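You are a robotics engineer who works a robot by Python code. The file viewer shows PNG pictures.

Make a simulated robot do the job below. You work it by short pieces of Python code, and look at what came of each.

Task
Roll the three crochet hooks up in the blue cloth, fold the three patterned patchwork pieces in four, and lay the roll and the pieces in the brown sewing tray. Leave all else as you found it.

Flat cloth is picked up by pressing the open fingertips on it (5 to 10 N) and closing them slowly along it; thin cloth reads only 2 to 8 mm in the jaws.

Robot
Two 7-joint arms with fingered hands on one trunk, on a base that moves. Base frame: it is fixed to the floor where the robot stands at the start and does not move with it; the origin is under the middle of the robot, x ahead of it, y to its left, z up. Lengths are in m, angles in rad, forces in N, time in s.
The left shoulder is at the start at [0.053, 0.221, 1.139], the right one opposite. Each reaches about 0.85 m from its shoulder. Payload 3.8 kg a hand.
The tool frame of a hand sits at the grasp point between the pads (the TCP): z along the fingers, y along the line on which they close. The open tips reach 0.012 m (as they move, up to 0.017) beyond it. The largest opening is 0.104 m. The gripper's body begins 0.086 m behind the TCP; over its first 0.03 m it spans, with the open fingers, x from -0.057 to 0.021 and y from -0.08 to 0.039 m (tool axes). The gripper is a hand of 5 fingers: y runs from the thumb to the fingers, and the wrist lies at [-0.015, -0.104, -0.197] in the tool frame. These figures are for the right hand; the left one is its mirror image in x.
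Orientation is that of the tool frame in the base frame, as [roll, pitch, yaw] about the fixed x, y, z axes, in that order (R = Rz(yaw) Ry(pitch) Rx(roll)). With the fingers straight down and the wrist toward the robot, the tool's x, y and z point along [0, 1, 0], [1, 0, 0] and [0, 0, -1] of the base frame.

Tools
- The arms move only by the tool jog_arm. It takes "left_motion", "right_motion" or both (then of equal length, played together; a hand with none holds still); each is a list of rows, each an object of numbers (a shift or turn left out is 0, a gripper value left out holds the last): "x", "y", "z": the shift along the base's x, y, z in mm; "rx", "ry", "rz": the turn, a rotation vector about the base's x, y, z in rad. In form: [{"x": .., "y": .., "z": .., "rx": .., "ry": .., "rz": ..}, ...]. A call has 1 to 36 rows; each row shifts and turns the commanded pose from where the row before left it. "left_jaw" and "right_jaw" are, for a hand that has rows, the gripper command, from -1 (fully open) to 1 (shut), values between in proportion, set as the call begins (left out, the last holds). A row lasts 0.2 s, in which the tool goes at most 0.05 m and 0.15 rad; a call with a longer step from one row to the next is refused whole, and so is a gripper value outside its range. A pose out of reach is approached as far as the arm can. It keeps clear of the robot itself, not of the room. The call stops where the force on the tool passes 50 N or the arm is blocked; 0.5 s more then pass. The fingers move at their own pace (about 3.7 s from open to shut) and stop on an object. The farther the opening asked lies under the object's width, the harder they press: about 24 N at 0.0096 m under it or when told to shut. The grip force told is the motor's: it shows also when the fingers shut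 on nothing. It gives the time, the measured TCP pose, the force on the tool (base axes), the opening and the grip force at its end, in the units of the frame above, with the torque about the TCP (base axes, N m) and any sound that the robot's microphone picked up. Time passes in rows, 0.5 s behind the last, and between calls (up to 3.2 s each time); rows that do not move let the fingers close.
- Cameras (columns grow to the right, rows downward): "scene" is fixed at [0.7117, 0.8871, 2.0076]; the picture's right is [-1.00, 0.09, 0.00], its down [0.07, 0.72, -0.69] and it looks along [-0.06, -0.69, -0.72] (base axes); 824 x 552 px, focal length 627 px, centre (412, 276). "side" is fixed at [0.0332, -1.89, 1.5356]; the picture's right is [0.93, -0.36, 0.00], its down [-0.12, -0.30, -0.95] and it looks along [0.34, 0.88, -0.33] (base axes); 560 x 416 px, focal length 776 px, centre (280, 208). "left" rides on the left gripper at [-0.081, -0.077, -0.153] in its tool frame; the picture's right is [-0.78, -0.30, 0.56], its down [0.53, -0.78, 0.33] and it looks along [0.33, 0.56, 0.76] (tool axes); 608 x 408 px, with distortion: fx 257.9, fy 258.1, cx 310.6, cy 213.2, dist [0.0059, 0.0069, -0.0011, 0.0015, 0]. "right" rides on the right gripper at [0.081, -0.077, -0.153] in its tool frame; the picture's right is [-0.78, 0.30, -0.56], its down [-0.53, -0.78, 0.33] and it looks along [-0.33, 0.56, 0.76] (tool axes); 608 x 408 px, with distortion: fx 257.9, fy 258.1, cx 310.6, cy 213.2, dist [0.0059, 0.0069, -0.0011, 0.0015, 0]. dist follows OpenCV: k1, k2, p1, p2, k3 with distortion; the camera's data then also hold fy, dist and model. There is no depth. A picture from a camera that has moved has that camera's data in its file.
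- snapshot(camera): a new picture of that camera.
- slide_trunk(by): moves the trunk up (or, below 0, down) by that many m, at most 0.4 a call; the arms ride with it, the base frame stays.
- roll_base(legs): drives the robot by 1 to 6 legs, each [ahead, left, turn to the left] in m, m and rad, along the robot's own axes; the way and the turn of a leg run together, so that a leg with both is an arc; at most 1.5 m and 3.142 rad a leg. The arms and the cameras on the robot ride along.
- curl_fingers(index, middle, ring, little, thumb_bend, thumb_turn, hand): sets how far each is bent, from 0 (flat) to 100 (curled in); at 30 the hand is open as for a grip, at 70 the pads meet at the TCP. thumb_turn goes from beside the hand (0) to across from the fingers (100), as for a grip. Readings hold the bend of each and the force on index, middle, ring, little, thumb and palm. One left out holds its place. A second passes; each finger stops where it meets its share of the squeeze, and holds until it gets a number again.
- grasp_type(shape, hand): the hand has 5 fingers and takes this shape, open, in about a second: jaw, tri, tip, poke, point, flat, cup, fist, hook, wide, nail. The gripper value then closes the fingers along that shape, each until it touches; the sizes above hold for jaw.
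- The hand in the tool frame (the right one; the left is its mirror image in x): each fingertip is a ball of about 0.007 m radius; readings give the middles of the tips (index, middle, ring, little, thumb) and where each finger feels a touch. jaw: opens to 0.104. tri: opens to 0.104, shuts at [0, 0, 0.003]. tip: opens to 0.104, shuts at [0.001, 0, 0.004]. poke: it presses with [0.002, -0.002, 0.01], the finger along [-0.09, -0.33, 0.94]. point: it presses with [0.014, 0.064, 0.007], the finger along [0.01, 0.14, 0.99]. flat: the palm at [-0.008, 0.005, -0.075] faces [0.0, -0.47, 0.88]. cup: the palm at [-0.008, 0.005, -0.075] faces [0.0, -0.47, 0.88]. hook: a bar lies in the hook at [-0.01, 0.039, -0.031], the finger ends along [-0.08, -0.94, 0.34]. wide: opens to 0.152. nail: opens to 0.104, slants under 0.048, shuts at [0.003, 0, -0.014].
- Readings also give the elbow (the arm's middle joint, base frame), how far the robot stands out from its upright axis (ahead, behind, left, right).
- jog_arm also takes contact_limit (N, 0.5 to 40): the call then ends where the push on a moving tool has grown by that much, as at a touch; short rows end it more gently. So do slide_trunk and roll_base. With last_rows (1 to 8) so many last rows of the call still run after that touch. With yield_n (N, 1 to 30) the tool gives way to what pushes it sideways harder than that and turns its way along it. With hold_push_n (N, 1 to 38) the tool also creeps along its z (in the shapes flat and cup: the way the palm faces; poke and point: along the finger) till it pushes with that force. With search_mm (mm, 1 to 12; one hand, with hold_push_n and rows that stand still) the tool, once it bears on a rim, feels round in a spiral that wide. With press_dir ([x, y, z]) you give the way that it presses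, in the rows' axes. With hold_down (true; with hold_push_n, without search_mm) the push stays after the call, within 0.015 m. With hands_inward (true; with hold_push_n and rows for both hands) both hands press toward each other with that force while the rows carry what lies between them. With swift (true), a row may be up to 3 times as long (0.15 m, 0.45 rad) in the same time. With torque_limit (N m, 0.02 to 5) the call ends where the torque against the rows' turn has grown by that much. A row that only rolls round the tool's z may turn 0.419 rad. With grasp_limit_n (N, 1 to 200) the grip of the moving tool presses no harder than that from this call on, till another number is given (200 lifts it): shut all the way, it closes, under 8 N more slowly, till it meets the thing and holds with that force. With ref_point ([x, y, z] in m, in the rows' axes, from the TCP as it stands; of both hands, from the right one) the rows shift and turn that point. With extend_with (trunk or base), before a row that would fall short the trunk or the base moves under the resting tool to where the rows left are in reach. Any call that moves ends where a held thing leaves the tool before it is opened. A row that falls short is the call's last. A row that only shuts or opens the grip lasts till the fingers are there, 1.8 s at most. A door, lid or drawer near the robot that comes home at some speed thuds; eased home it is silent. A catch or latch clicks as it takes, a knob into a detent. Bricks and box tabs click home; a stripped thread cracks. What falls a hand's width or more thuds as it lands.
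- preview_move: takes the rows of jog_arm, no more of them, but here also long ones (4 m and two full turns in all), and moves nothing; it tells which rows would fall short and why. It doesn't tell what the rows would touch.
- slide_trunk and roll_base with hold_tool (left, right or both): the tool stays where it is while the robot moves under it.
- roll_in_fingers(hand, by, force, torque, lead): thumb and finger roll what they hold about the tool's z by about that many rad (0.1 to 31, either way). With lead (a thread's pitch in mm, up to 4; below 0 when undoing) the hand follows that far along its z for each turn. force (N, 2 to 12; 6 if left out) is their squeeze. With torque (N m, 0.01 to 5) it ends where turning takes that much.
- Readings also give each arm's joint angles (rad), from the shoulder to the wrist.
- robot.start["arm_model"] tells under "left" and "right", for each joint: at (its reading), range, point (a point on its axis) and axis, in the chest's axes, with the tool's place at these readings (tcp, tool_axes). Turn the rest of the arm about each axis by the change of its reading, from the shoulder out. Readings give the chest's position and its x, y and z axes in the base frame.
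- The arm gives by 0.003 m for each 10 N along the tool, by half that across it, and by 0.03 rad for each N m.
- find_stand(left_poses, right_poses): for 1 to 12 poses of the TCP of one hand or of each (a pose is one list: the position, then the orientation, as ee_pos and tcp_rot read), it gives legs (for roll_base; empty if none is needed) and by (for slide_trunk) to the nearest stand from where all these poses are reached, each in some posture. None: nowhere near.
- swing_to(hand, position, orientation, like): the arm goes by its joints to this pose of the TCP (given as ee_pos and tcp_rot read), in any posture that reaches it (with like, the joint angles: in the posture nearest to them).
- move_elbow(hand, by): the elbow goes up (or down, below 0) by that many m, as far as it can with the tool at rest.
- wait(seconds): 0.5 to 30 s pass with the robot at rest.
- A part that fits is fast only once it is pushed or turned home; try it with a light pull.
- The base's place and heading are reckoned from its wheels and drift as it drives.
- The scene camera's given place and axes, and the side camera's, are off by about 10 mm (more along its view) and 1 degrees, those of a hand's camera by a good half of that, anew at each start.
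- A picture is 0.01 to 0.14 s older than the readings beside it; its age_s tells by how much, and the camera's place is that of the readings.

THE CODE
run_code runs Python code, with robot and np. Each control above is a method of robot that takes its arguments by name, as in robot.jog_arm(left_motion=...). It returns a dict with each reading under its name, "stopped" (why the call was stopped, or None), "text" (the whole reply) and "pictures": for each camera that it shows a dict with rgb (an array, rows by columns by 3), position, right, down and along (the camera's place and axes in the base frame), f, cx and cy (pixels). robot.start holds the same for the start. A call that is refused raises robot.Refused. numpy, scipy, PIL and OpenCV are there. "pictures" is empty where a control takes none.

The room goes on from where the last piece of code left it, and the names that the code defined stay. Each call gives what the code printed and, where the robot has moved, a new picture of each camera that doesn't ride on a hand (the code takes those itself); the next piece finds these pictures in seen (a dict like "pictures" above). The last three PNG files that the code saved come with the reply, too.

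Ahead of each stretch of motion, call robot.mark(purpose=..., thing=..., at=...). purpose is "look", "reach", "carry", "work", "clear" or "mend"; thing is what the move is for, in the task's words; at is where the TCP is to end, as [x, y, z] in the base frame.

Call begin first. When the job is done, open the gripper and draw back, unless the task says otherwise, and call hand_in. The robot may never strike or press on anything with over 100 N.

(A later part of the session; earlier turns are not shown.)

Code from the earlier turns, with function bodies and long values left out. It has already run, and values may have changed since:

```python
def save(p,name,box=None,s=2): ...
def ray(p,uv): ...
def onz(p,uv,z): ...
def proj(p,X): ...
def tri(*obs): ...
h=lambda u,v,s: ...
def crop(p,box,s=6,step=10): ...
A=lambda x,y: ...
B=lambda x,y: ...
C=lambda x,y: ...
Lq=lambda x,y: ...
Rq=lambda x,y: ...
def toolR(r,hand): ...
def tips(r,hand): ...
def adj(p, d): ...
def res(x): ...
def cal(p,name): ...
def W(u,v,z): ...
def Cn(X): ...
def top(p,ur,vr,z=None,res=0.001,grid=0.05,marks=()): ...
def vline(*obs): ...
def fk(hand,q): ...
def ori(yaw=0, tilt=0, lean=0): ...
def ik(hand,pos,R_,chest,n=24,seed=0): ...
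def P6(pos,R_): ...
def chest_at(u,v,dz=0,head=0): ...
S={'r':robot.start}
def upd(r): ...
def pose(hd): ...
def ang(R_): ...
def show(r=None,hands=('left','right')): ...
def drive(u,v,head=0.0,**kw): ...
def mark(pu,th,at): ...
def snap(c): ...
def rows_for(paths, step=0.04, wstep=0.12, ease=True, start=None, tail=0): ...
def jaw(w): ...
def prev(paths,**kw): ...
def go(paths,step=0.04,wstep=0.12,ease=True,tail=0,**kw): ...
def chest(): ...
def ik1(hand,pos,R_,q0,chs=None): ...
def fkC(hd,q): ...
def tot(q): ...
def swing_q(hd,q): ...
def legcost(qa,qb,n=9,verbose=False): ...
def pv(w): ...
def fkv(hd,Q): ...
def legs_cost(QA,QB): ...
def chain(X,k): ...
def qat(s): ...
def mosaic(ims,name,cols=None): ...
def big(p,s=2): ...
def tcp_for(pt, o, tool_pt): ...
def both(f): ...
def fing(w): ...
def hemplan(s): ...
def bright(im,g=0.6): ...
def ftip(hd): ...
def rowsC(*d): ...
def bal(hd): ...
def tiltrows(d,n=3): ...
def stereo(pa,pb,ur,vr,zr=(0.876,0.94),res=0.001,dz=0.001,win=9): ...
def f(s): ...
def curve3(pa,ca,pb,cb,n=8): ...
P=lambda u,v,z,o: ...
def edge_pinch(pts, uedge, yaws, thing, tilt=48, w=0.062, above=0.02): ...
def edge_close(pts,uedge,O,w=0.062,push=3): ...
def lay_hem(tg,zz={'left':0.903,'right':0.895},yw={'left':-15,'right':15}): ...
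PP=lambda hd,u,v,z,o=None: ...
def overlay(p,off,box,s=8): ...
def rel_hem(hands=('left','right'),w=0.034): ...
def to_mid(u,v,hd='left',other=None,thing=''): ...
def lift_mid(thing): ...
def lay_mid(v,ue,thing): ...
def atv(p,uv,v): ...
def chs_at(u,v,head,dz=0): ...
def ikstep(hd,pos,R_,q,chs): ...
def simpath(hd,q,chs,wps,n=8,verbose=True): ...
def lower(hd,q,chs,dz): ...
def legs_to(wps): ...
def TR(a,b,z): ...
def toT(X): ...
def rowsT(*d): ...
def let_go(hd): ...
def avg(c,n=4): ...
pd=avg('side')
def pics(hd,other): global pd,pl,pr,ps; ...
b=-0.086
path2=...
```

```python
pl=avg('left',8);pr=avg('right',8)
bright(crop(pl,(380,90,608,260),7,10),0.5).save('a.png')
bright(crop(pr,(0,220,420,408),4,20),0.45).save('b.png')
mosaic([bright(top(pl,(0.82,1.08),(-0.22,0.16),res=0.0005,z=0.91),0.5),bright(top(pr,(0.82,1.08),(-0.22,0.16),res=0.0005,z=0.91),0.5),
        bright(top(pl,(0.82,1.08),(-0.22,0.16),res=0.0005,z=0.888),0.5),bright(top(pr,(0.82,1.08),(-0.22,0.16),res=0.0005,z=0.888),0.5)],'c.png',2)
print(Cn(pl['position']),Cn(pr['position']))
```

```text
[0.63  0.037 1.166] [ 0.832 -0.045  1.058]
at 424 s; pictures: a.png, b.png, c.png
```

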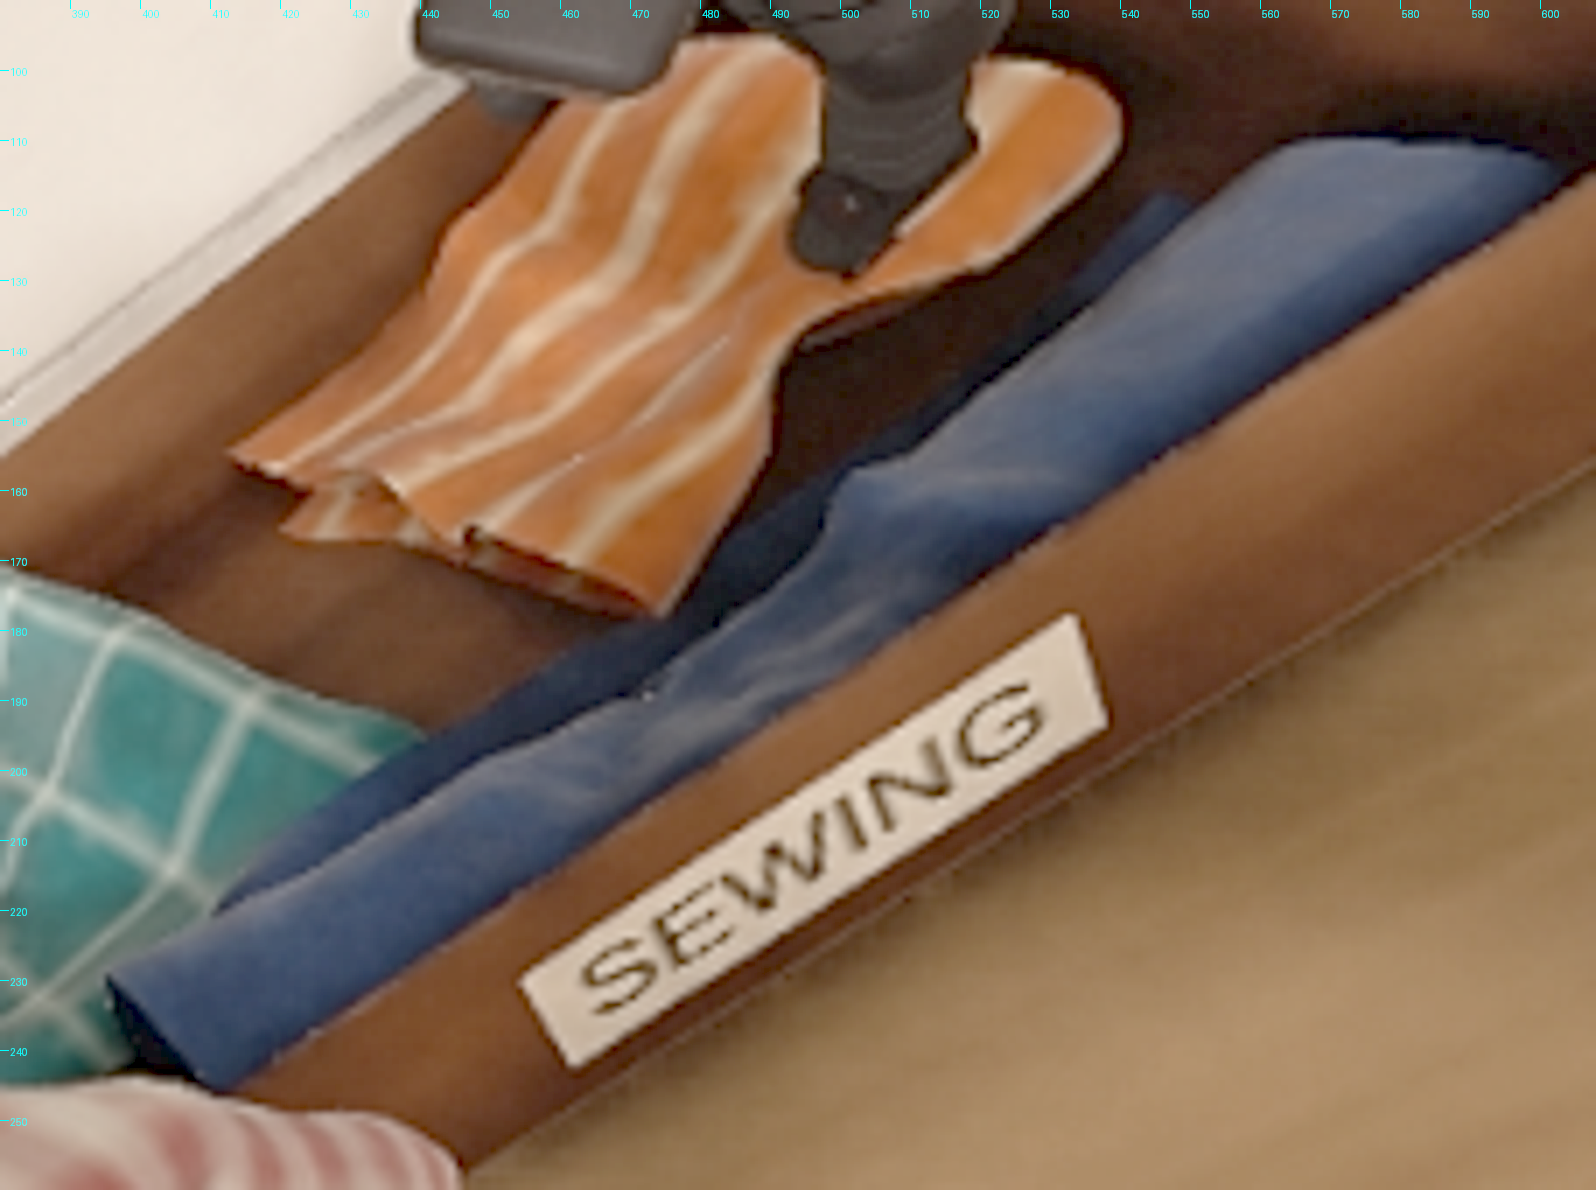

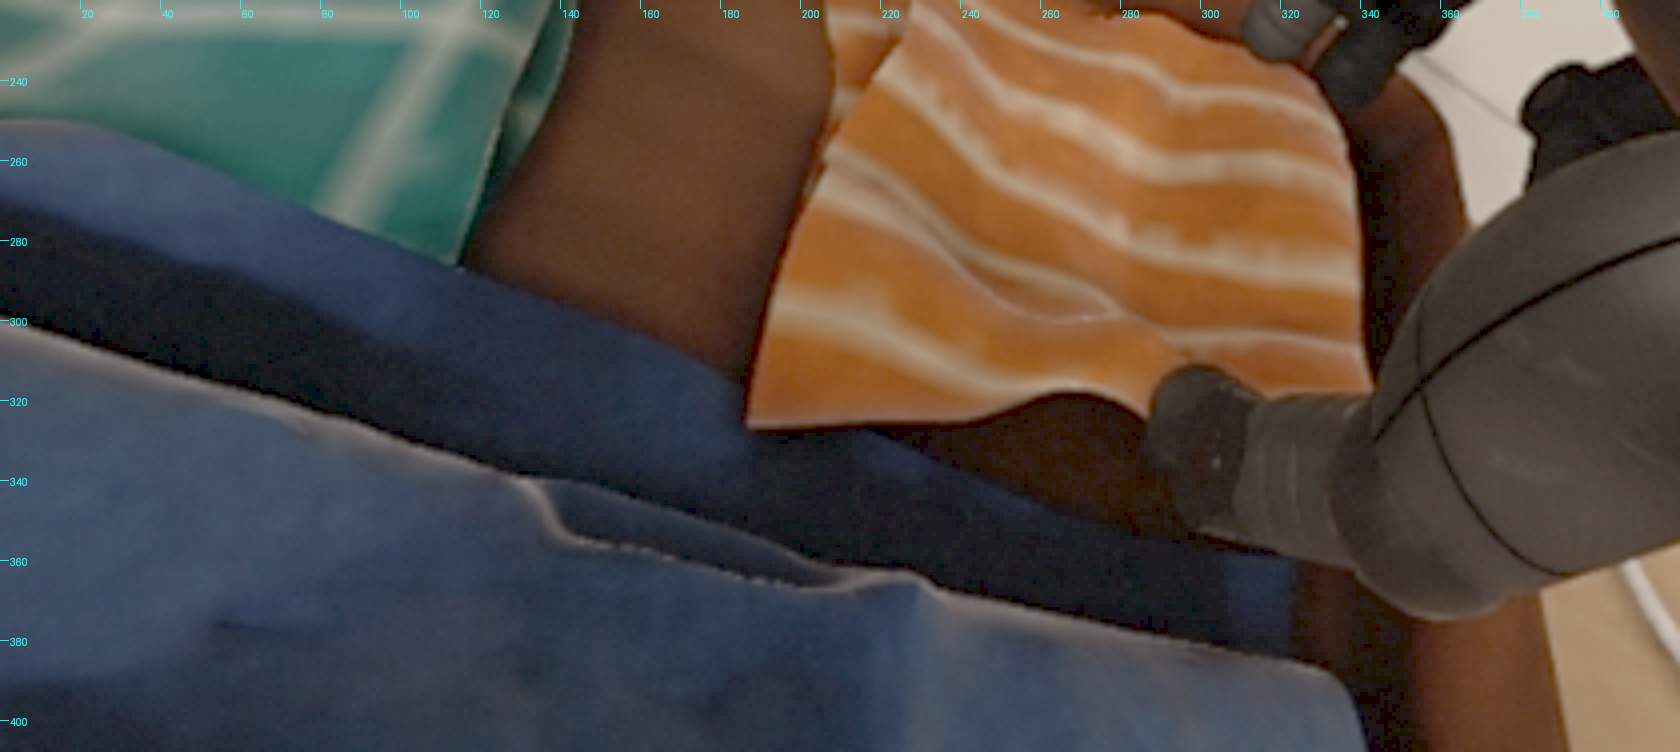

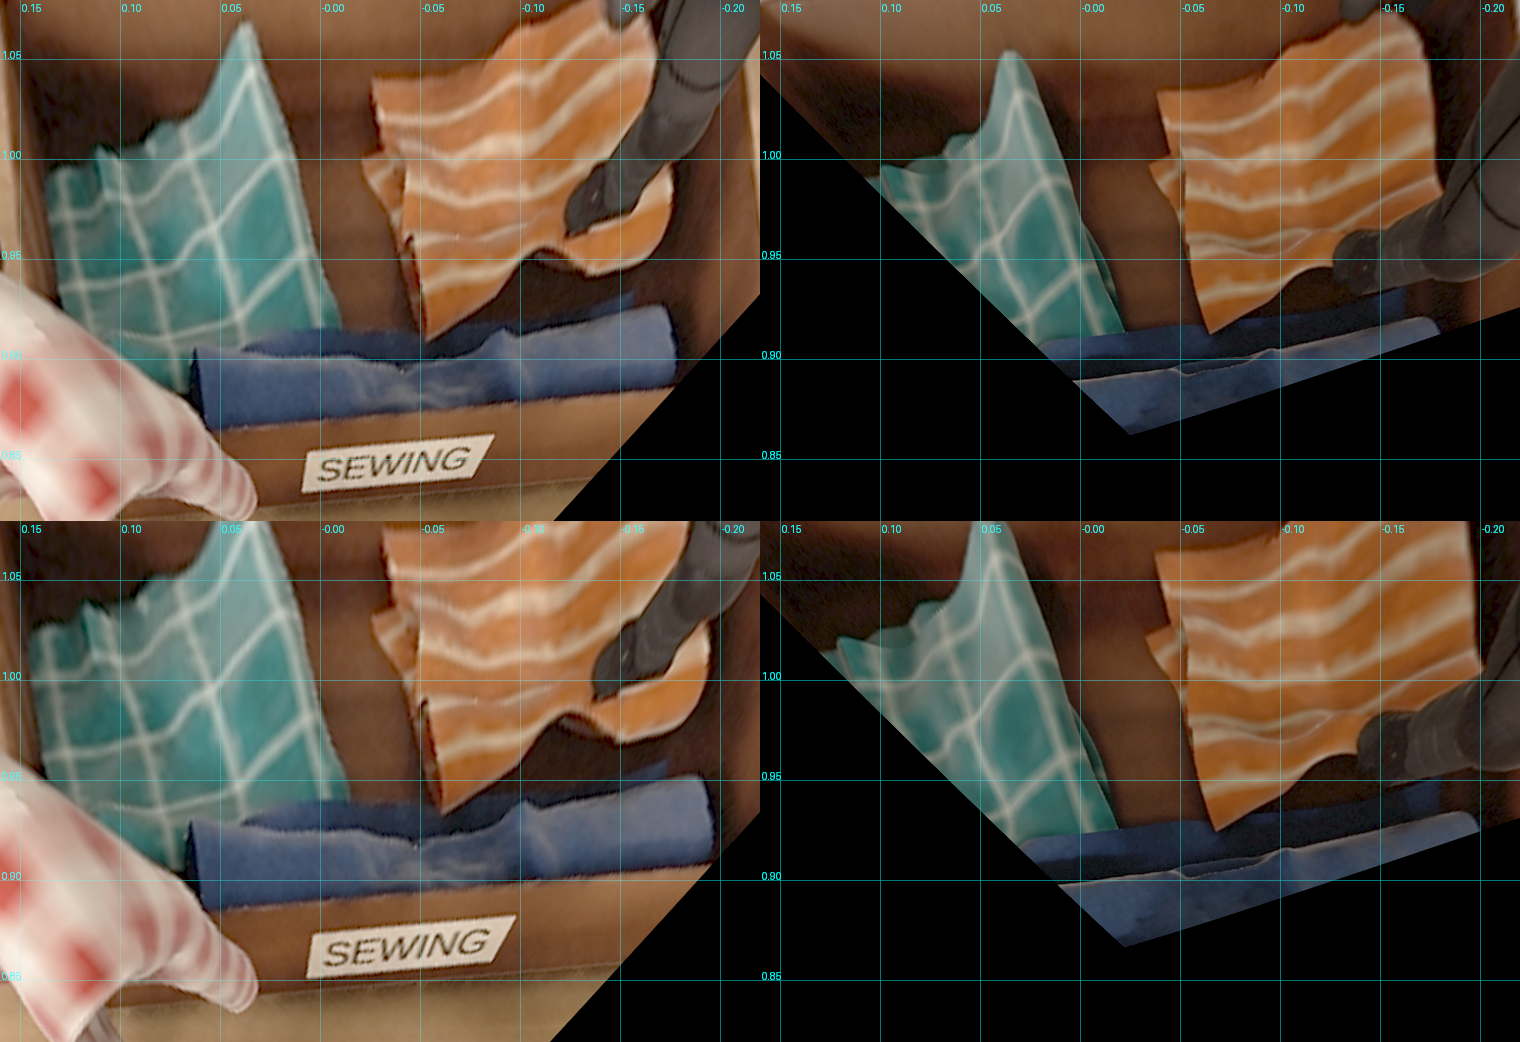

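```python
w=0.094;o=(5,0,0);bb=-0.02
FP=lambda a,b,z,o=o:(tcp_for(TR(a,b,z),o,fing(w)),o)
path=[((0.935,-0.106,0.982),(5,17,0)),FP(-0.078,bb,0.968,(5,2,0)),FP(-0.087,bb,0.94),FP(-0.088,bb,0.918)]
print(path)
r=prev({'right':path},step=0.022)
if 'every row' in r['text']:
    mark('mend','roll of blue cloth',path[-1][0])
    go({'right':path},step=0.022,right_jaw=jaw(w));show(hands=['right']);print(toT(W(*ftip('right'))))
    pics('right','left')
```

```text
[((0.935, -0.106, 0.982), (5, 17, 0)), (array([ 0.822, -0.064,  0.97 ]), (5, 2, 0)), (array([ 0.813, -0.065,  0.944]), (5, 0, 0)), (array([ 0.812, -0.065,  0.922]), (5, 0, 0))]
12 rows: every row is in reach
right fingertips at the last pose, as now bent (base frame): [[0.784, -0.319, 0.918], [0.78, -0.336, 0.918], [0.738, -0.342, 0.977], [0.734, -0.353, 0.984], [0.717, -0.312, 0.919]]
t 427.2 stopped: None base [ 0.207 -0.018] -0.003
  right [0.8131, -0.0639, 0.9215] yaw/tilt/lean [5.  0.2 0.1] F [0.  0.  0.2] open 0.0942 grip 0.1 ff [0.0, 0.0, 0.0, 0.0, 0.0, 0.0] elb [ 0.5  -0.32  1.01] q [ 1.08  0.34 -0.88  1.57  0.49 -1.48  0.74]
[-0.087 -0.019  0.918]
at 427 s; pictures: scene, side, a.png, b.png
```

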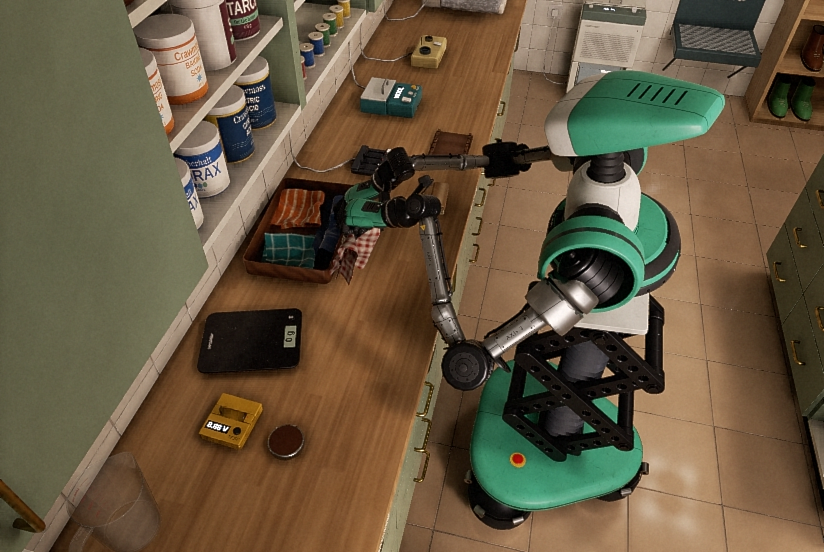

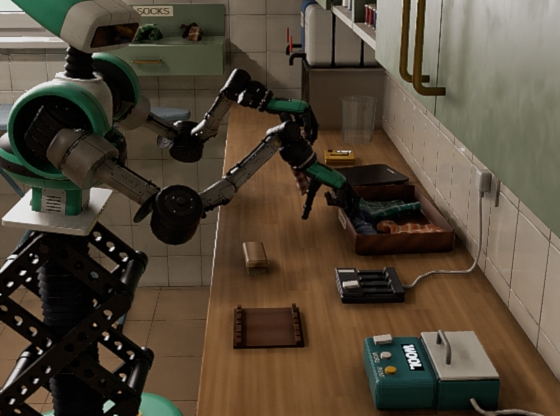

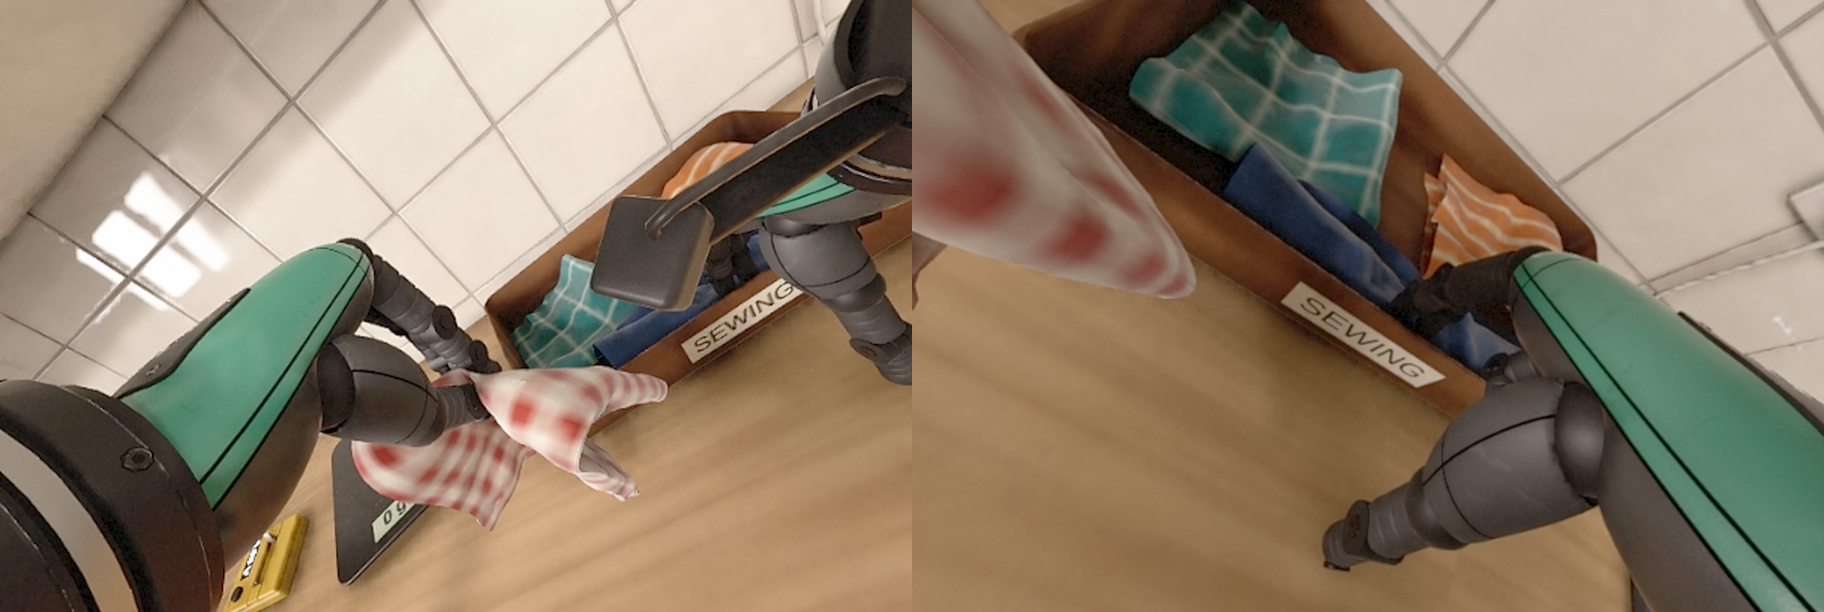

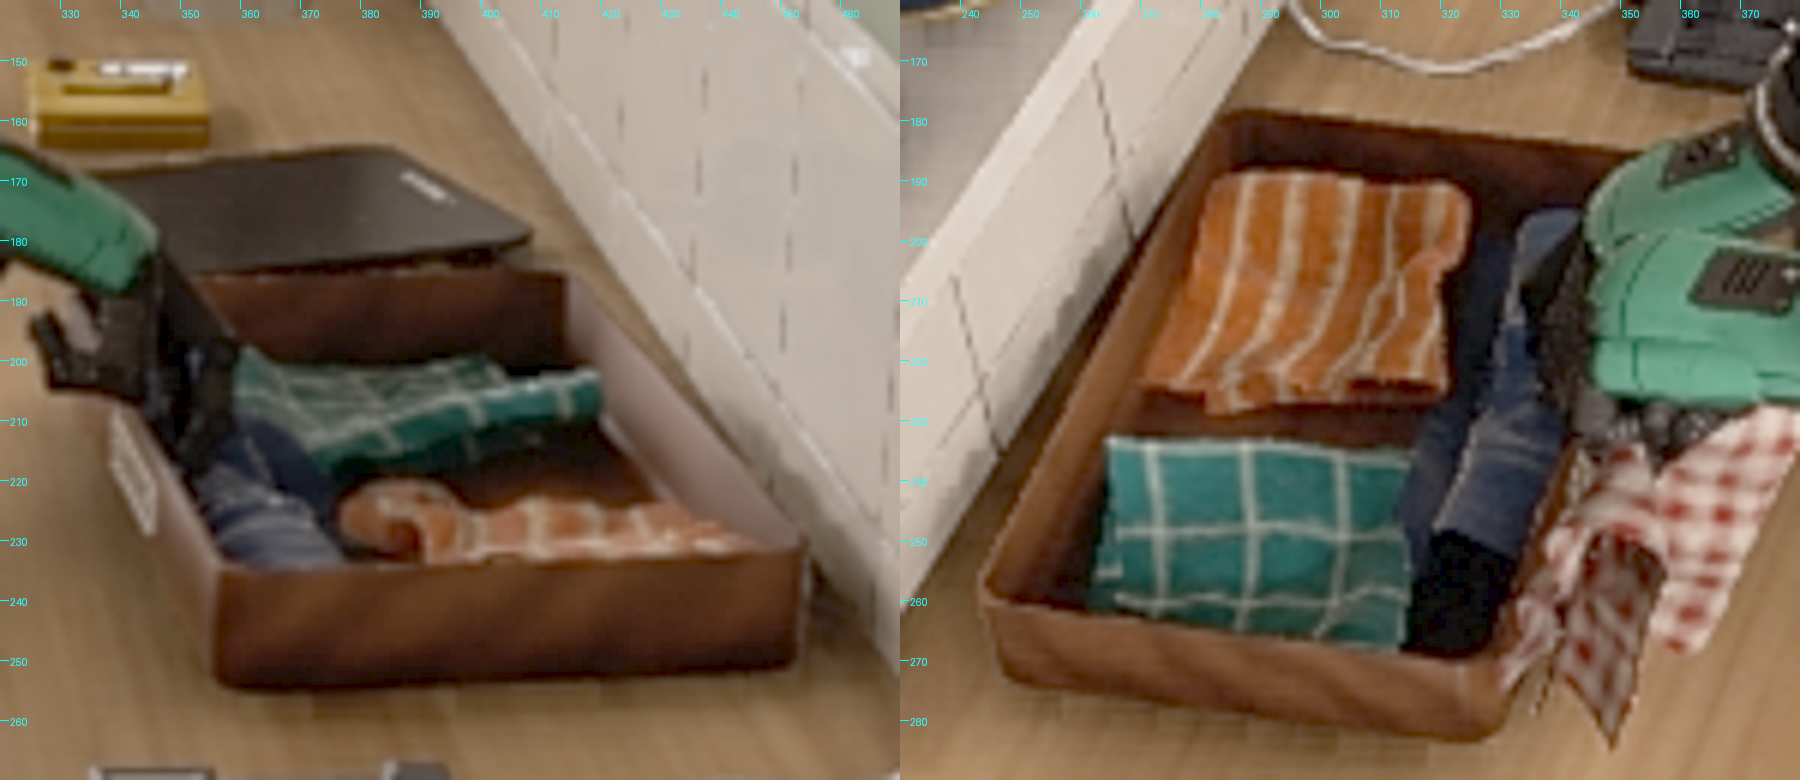

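```python
upd(robot.jog_arm(right_motion=rowsT(*[(0.5,0,-3)]*5),contact_limit=1.5));show(hands=['right']);print(toT(W(*ftip('right'))));print(S['r']['text'][-900:])
pics('right','left')
mosaic([bright(crop(pd,(300,170,420,260),7,10),0.5),bright(crop(pr,(190,80,430,280),4,20),0.5)],'b.png',2)
```

```text
t 429.0 stopped: stopped in row 5 (right hand): the force on the tool changed by as much as was asked; the commanded pose now lies on the row's line, as far along as the tool got base [ 0.207 -0.018] -0.003
  right [0.8157, -0.0637, 0.9079] yaw/tilt/lean [ 4.9  0.4 -0. ] F [-0.   0.1  1.1] open 0.0942 grip 0.0 ff [0.1, 0.0, 0.0, 0.0, 0.1, 0.0] elb [ 0.49 -0.32  1.01] q [ 1.06  0.34 -0.89  1.55  0.47 -1.44  0.74]
[-0.085 -0.02   0.905]
942
right_grasp_force: 0.0
right_shape: tri
right_bend: [34.0, 34.0, 95.0, 96.0, 33.0, 98.0]
right_finger forces: [0.1, 0.0, 0.0, 0.0, 0.1, 0.0]
right_fingertips: [[0.0089, 0.0538, 0.0041], [-0.0095, 0.0543, 0.0033], [-0.0247, -0.0065, -0.0543], [-0.0358, -0.0088, -0.062], [0.0002, -0.0548, 0.0031]]
right_joint angles: [1.061, 0.339, -0.888, 1.548, 0.471, -1.442, 0.742]
right_elbow: [0.367, -0.4561, 1.0089]
right joints allow a turn about the tool's z of: [1.571, -1.745]
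trunk travel left (down, up): [-0.239, 0.217]
robot x, y, heading: [0.1905, -0.0833, -0.327]
stands out: [0.68, 0.39, 0.44, 0.37]
chest position: [0.1974, -0.0856, 1.1667]
chest axes: [[0.9404, -0.3164, -0.1248], [0.3189, 0.9478, 0.0], [0.1183, -0.0398, 0.9922]]
stopped in row 5 (right hand): the force on the tool changed by as much as was asked; the commanded pose now lies on the row's line, as far along as the tool got
at 429 s; pictures: scene, side, a.png, b.png
```

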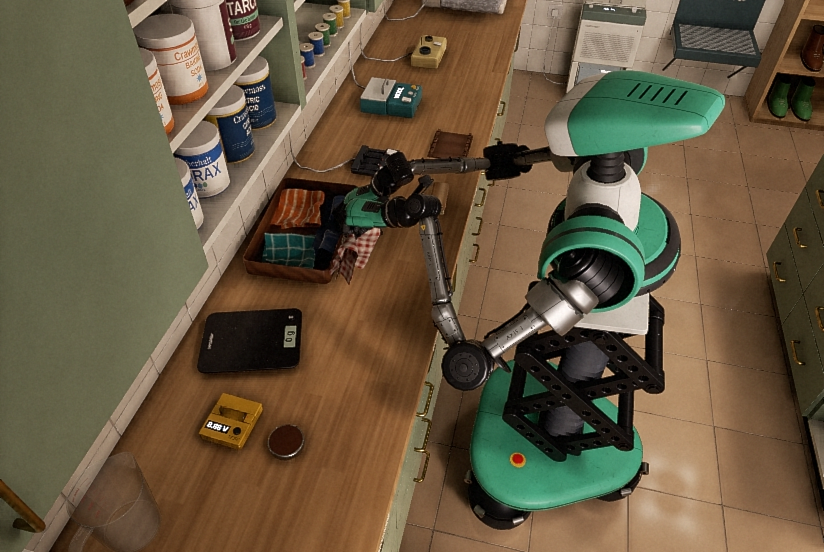

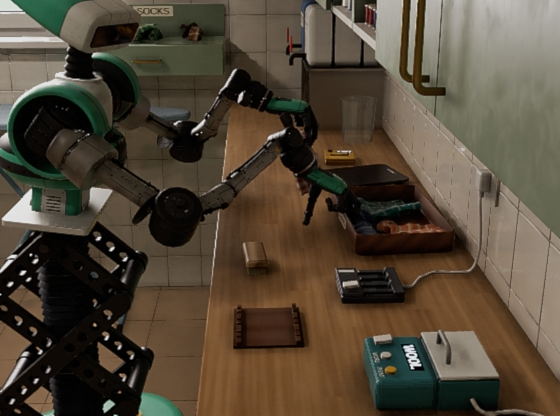

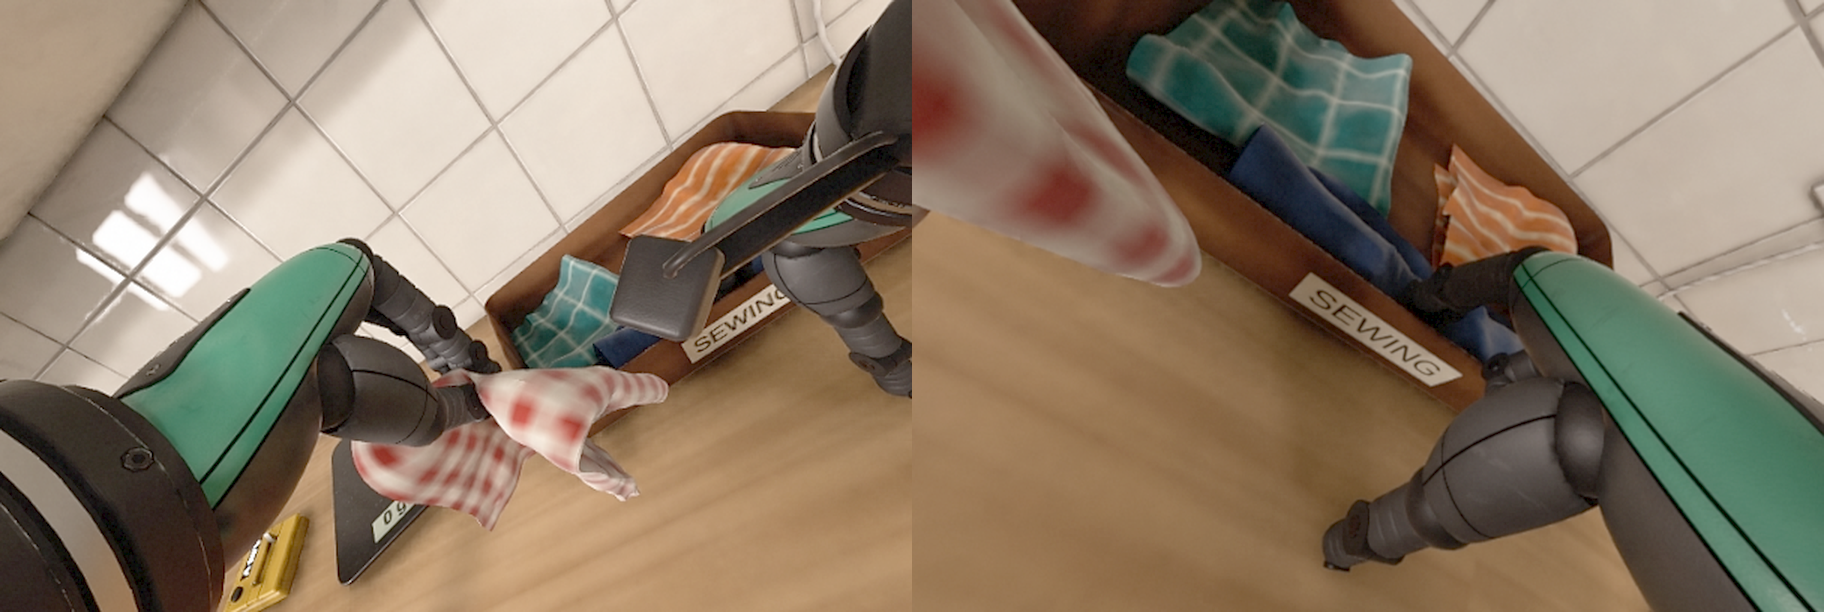

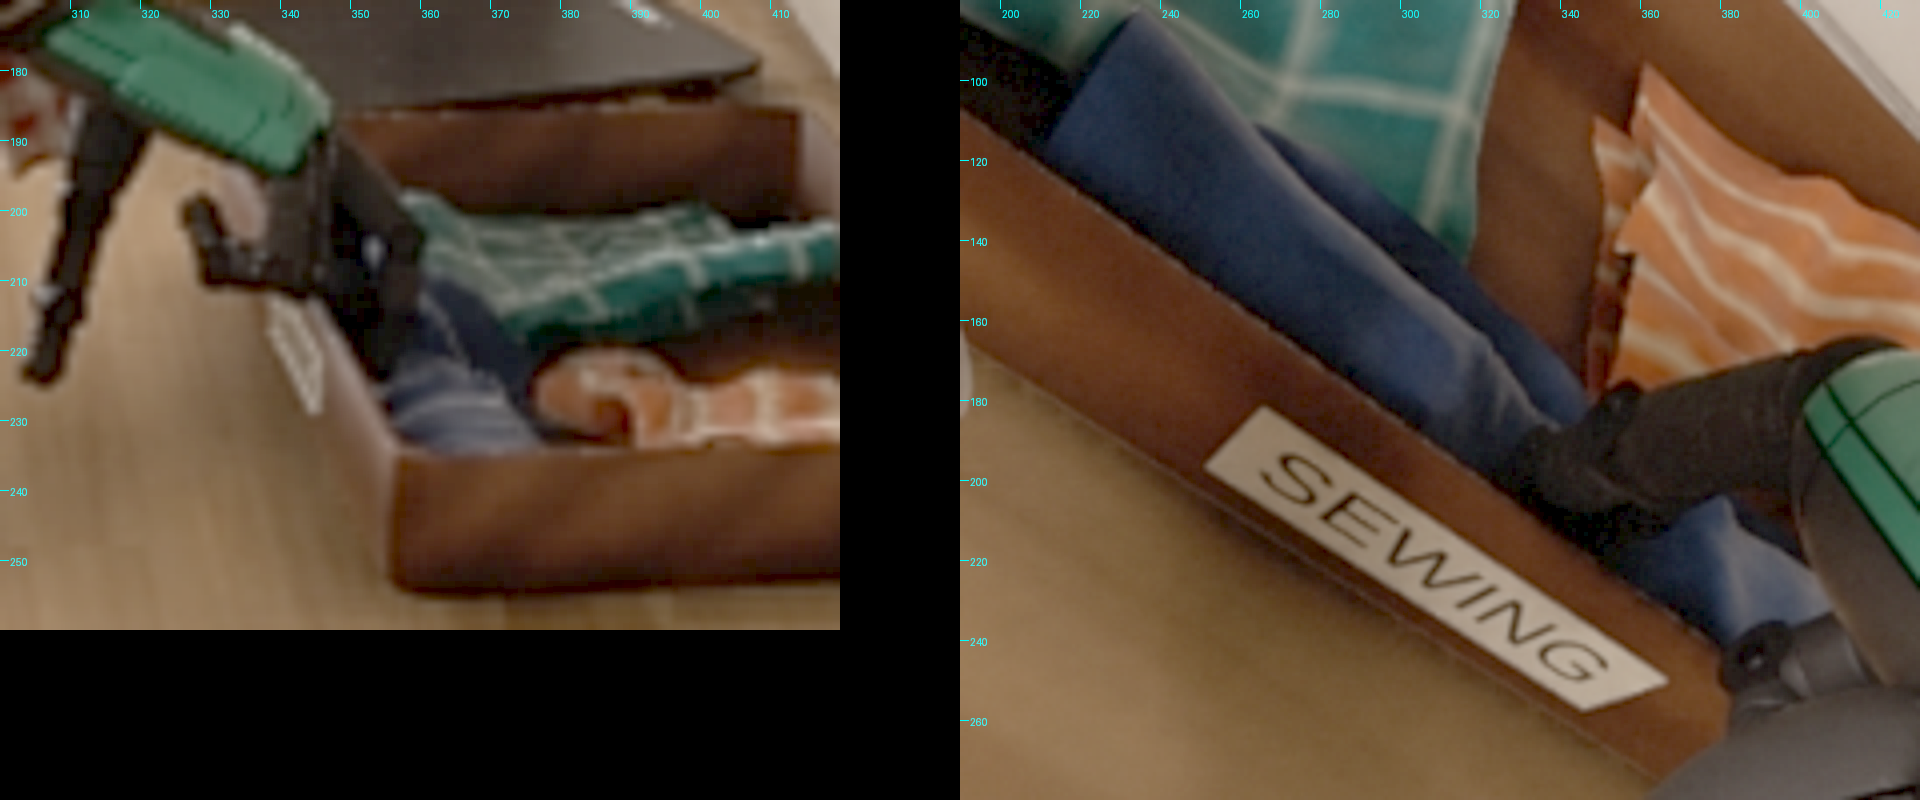

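```python
zz=0.905
mark('mend','roll of blue cloth',FP(-0.045,bb,zz,(5,-8,0))[0])
go({'right':[FP(-0.072,bb,zz,(5,-6,0)),FP(-0.056,bb,zz,(5,-8,0))]},step=0.004,wstep=0.04,ease=False,hold_push_n=2,press_dir=[0,0,-1]);show(hands=['right']);print(toT(W(*ftip('right'))))
pics('right','left')
mosaic([bright(crop(pd,(300,170,420,260),7,10),0.5),bright(crop(pr,(150,60,430,280),4,20),0.5)],'c.png',2)
```

```text
t 431.0 stopped: None base [ 0.207 -0.018] -0.003
  right [0.845, -0.0617, 0.9146] yaw/tilt/lean [ 5.1 -8.2  0.1] F [-0.6  0.3  2.2] open 0.094 grip 0.0 ff [0.0, 0.0, 0.1, 0.1, 0.1, 0.0] elb [ 0.52 -0.28  1.04] q [ 1.2   0.21 -0.86  1.23  0.59 -1.48  0.6 ]
[-0.056 -0.02   0.903]
at 431 s; pictures: scene, side, a.png, b.png
```

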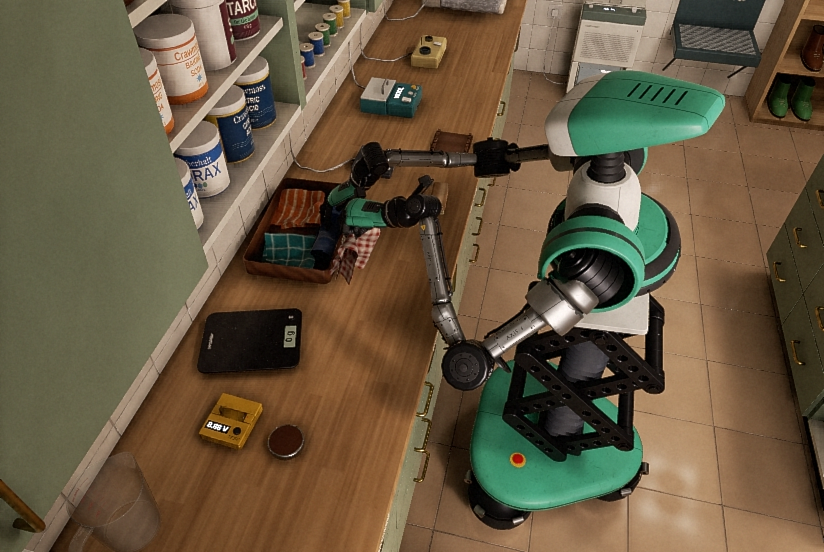

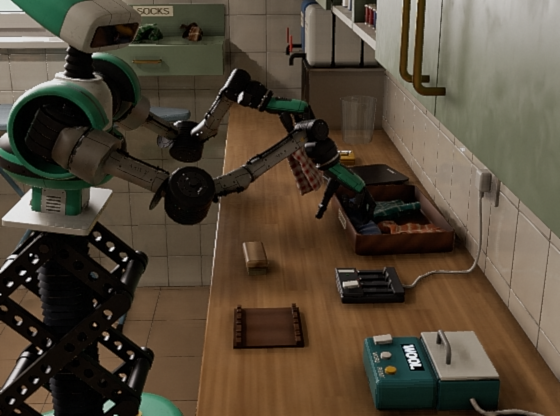

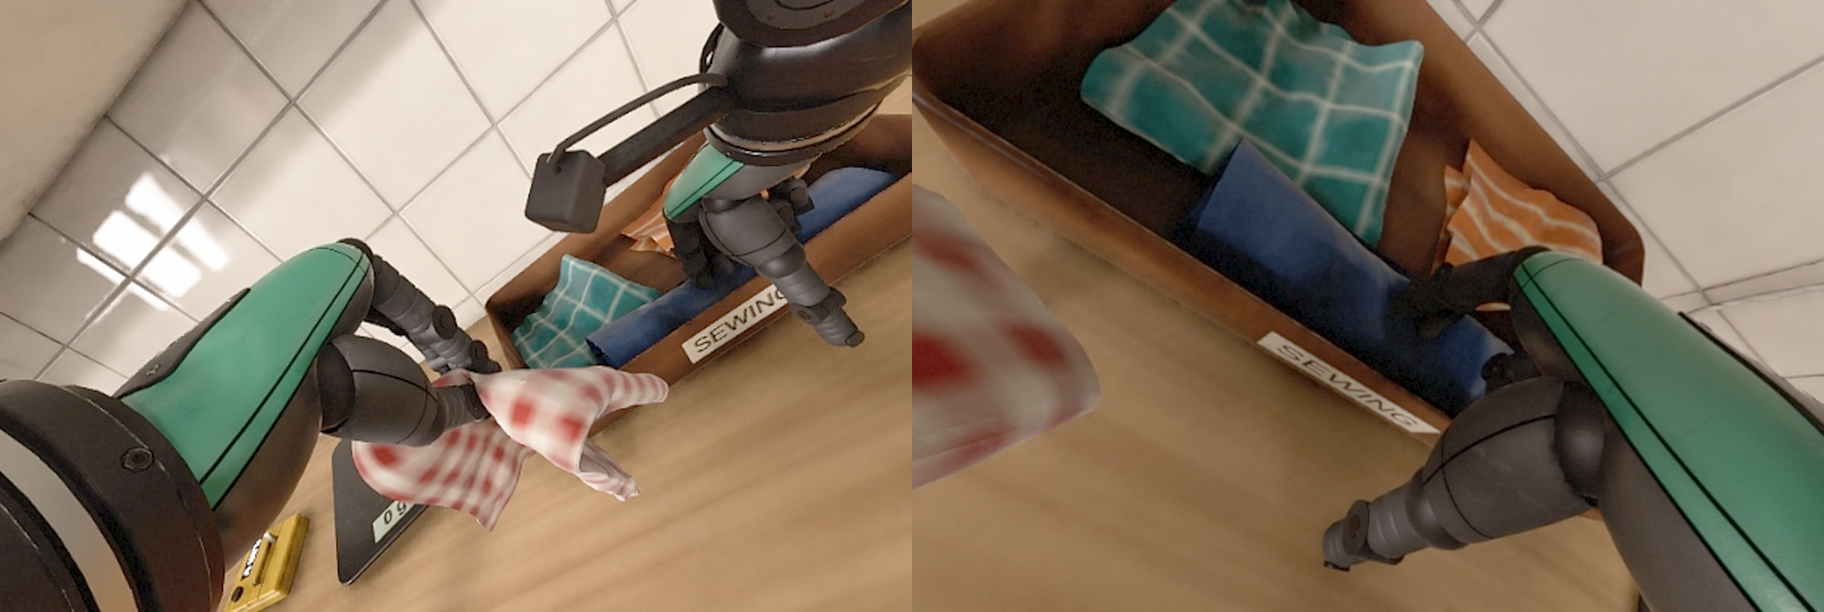

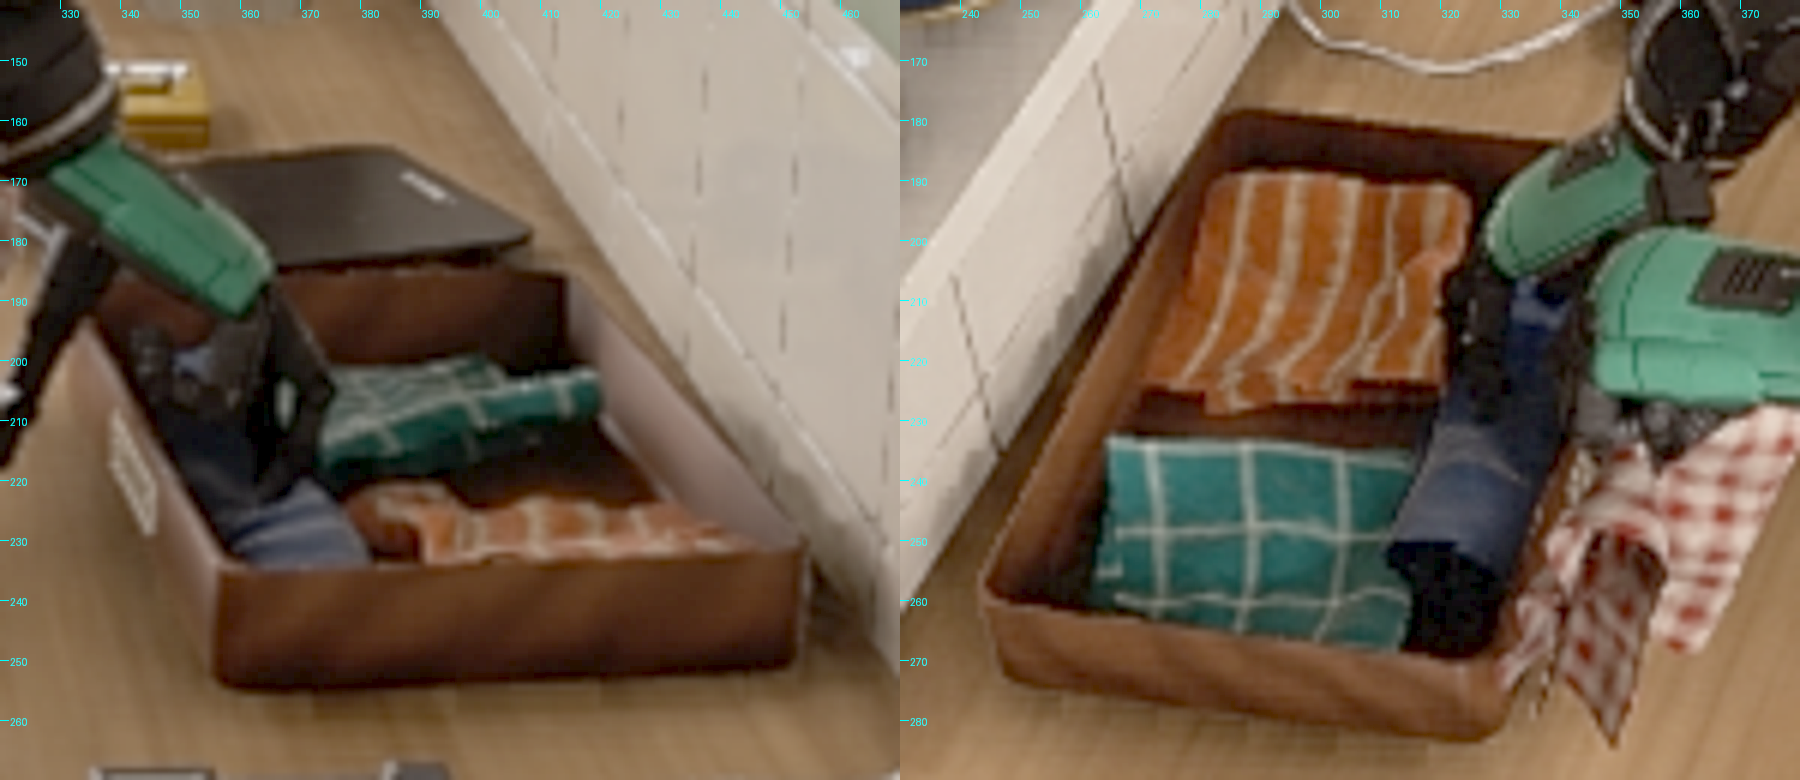

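```python
upd(robot.jog_arm(right_motion=rowsT(*[(4,0,0)]*4,(0,0,0)),hold_push_n=2,press_dir=[0,0,-1]));show(hands=['right']);print(toT(W(*ftip('right'))))
pics('right','left')
```

```text
t 432.4 stopped: None base [ 0.207 -0.018] -0.003
  right [0.8606, -0.061, 0.9154] yaw/tilt/lean [ 5.1 -8.2  0.1] F [-0.2  0.   1.1] open 0.0948 grip 0.1 ff [0.1, 0.0, 0.0, 0.1, 0.0, 0.0] elb [ 0.52 -0.27  1.05] q [ 1.23  0.17 -0.86  1.12  0.59 -1.44  0.56]
[-0.04  -0.021  0.904]
at 432 s; pictures: scene, side, a.png, b.png
```

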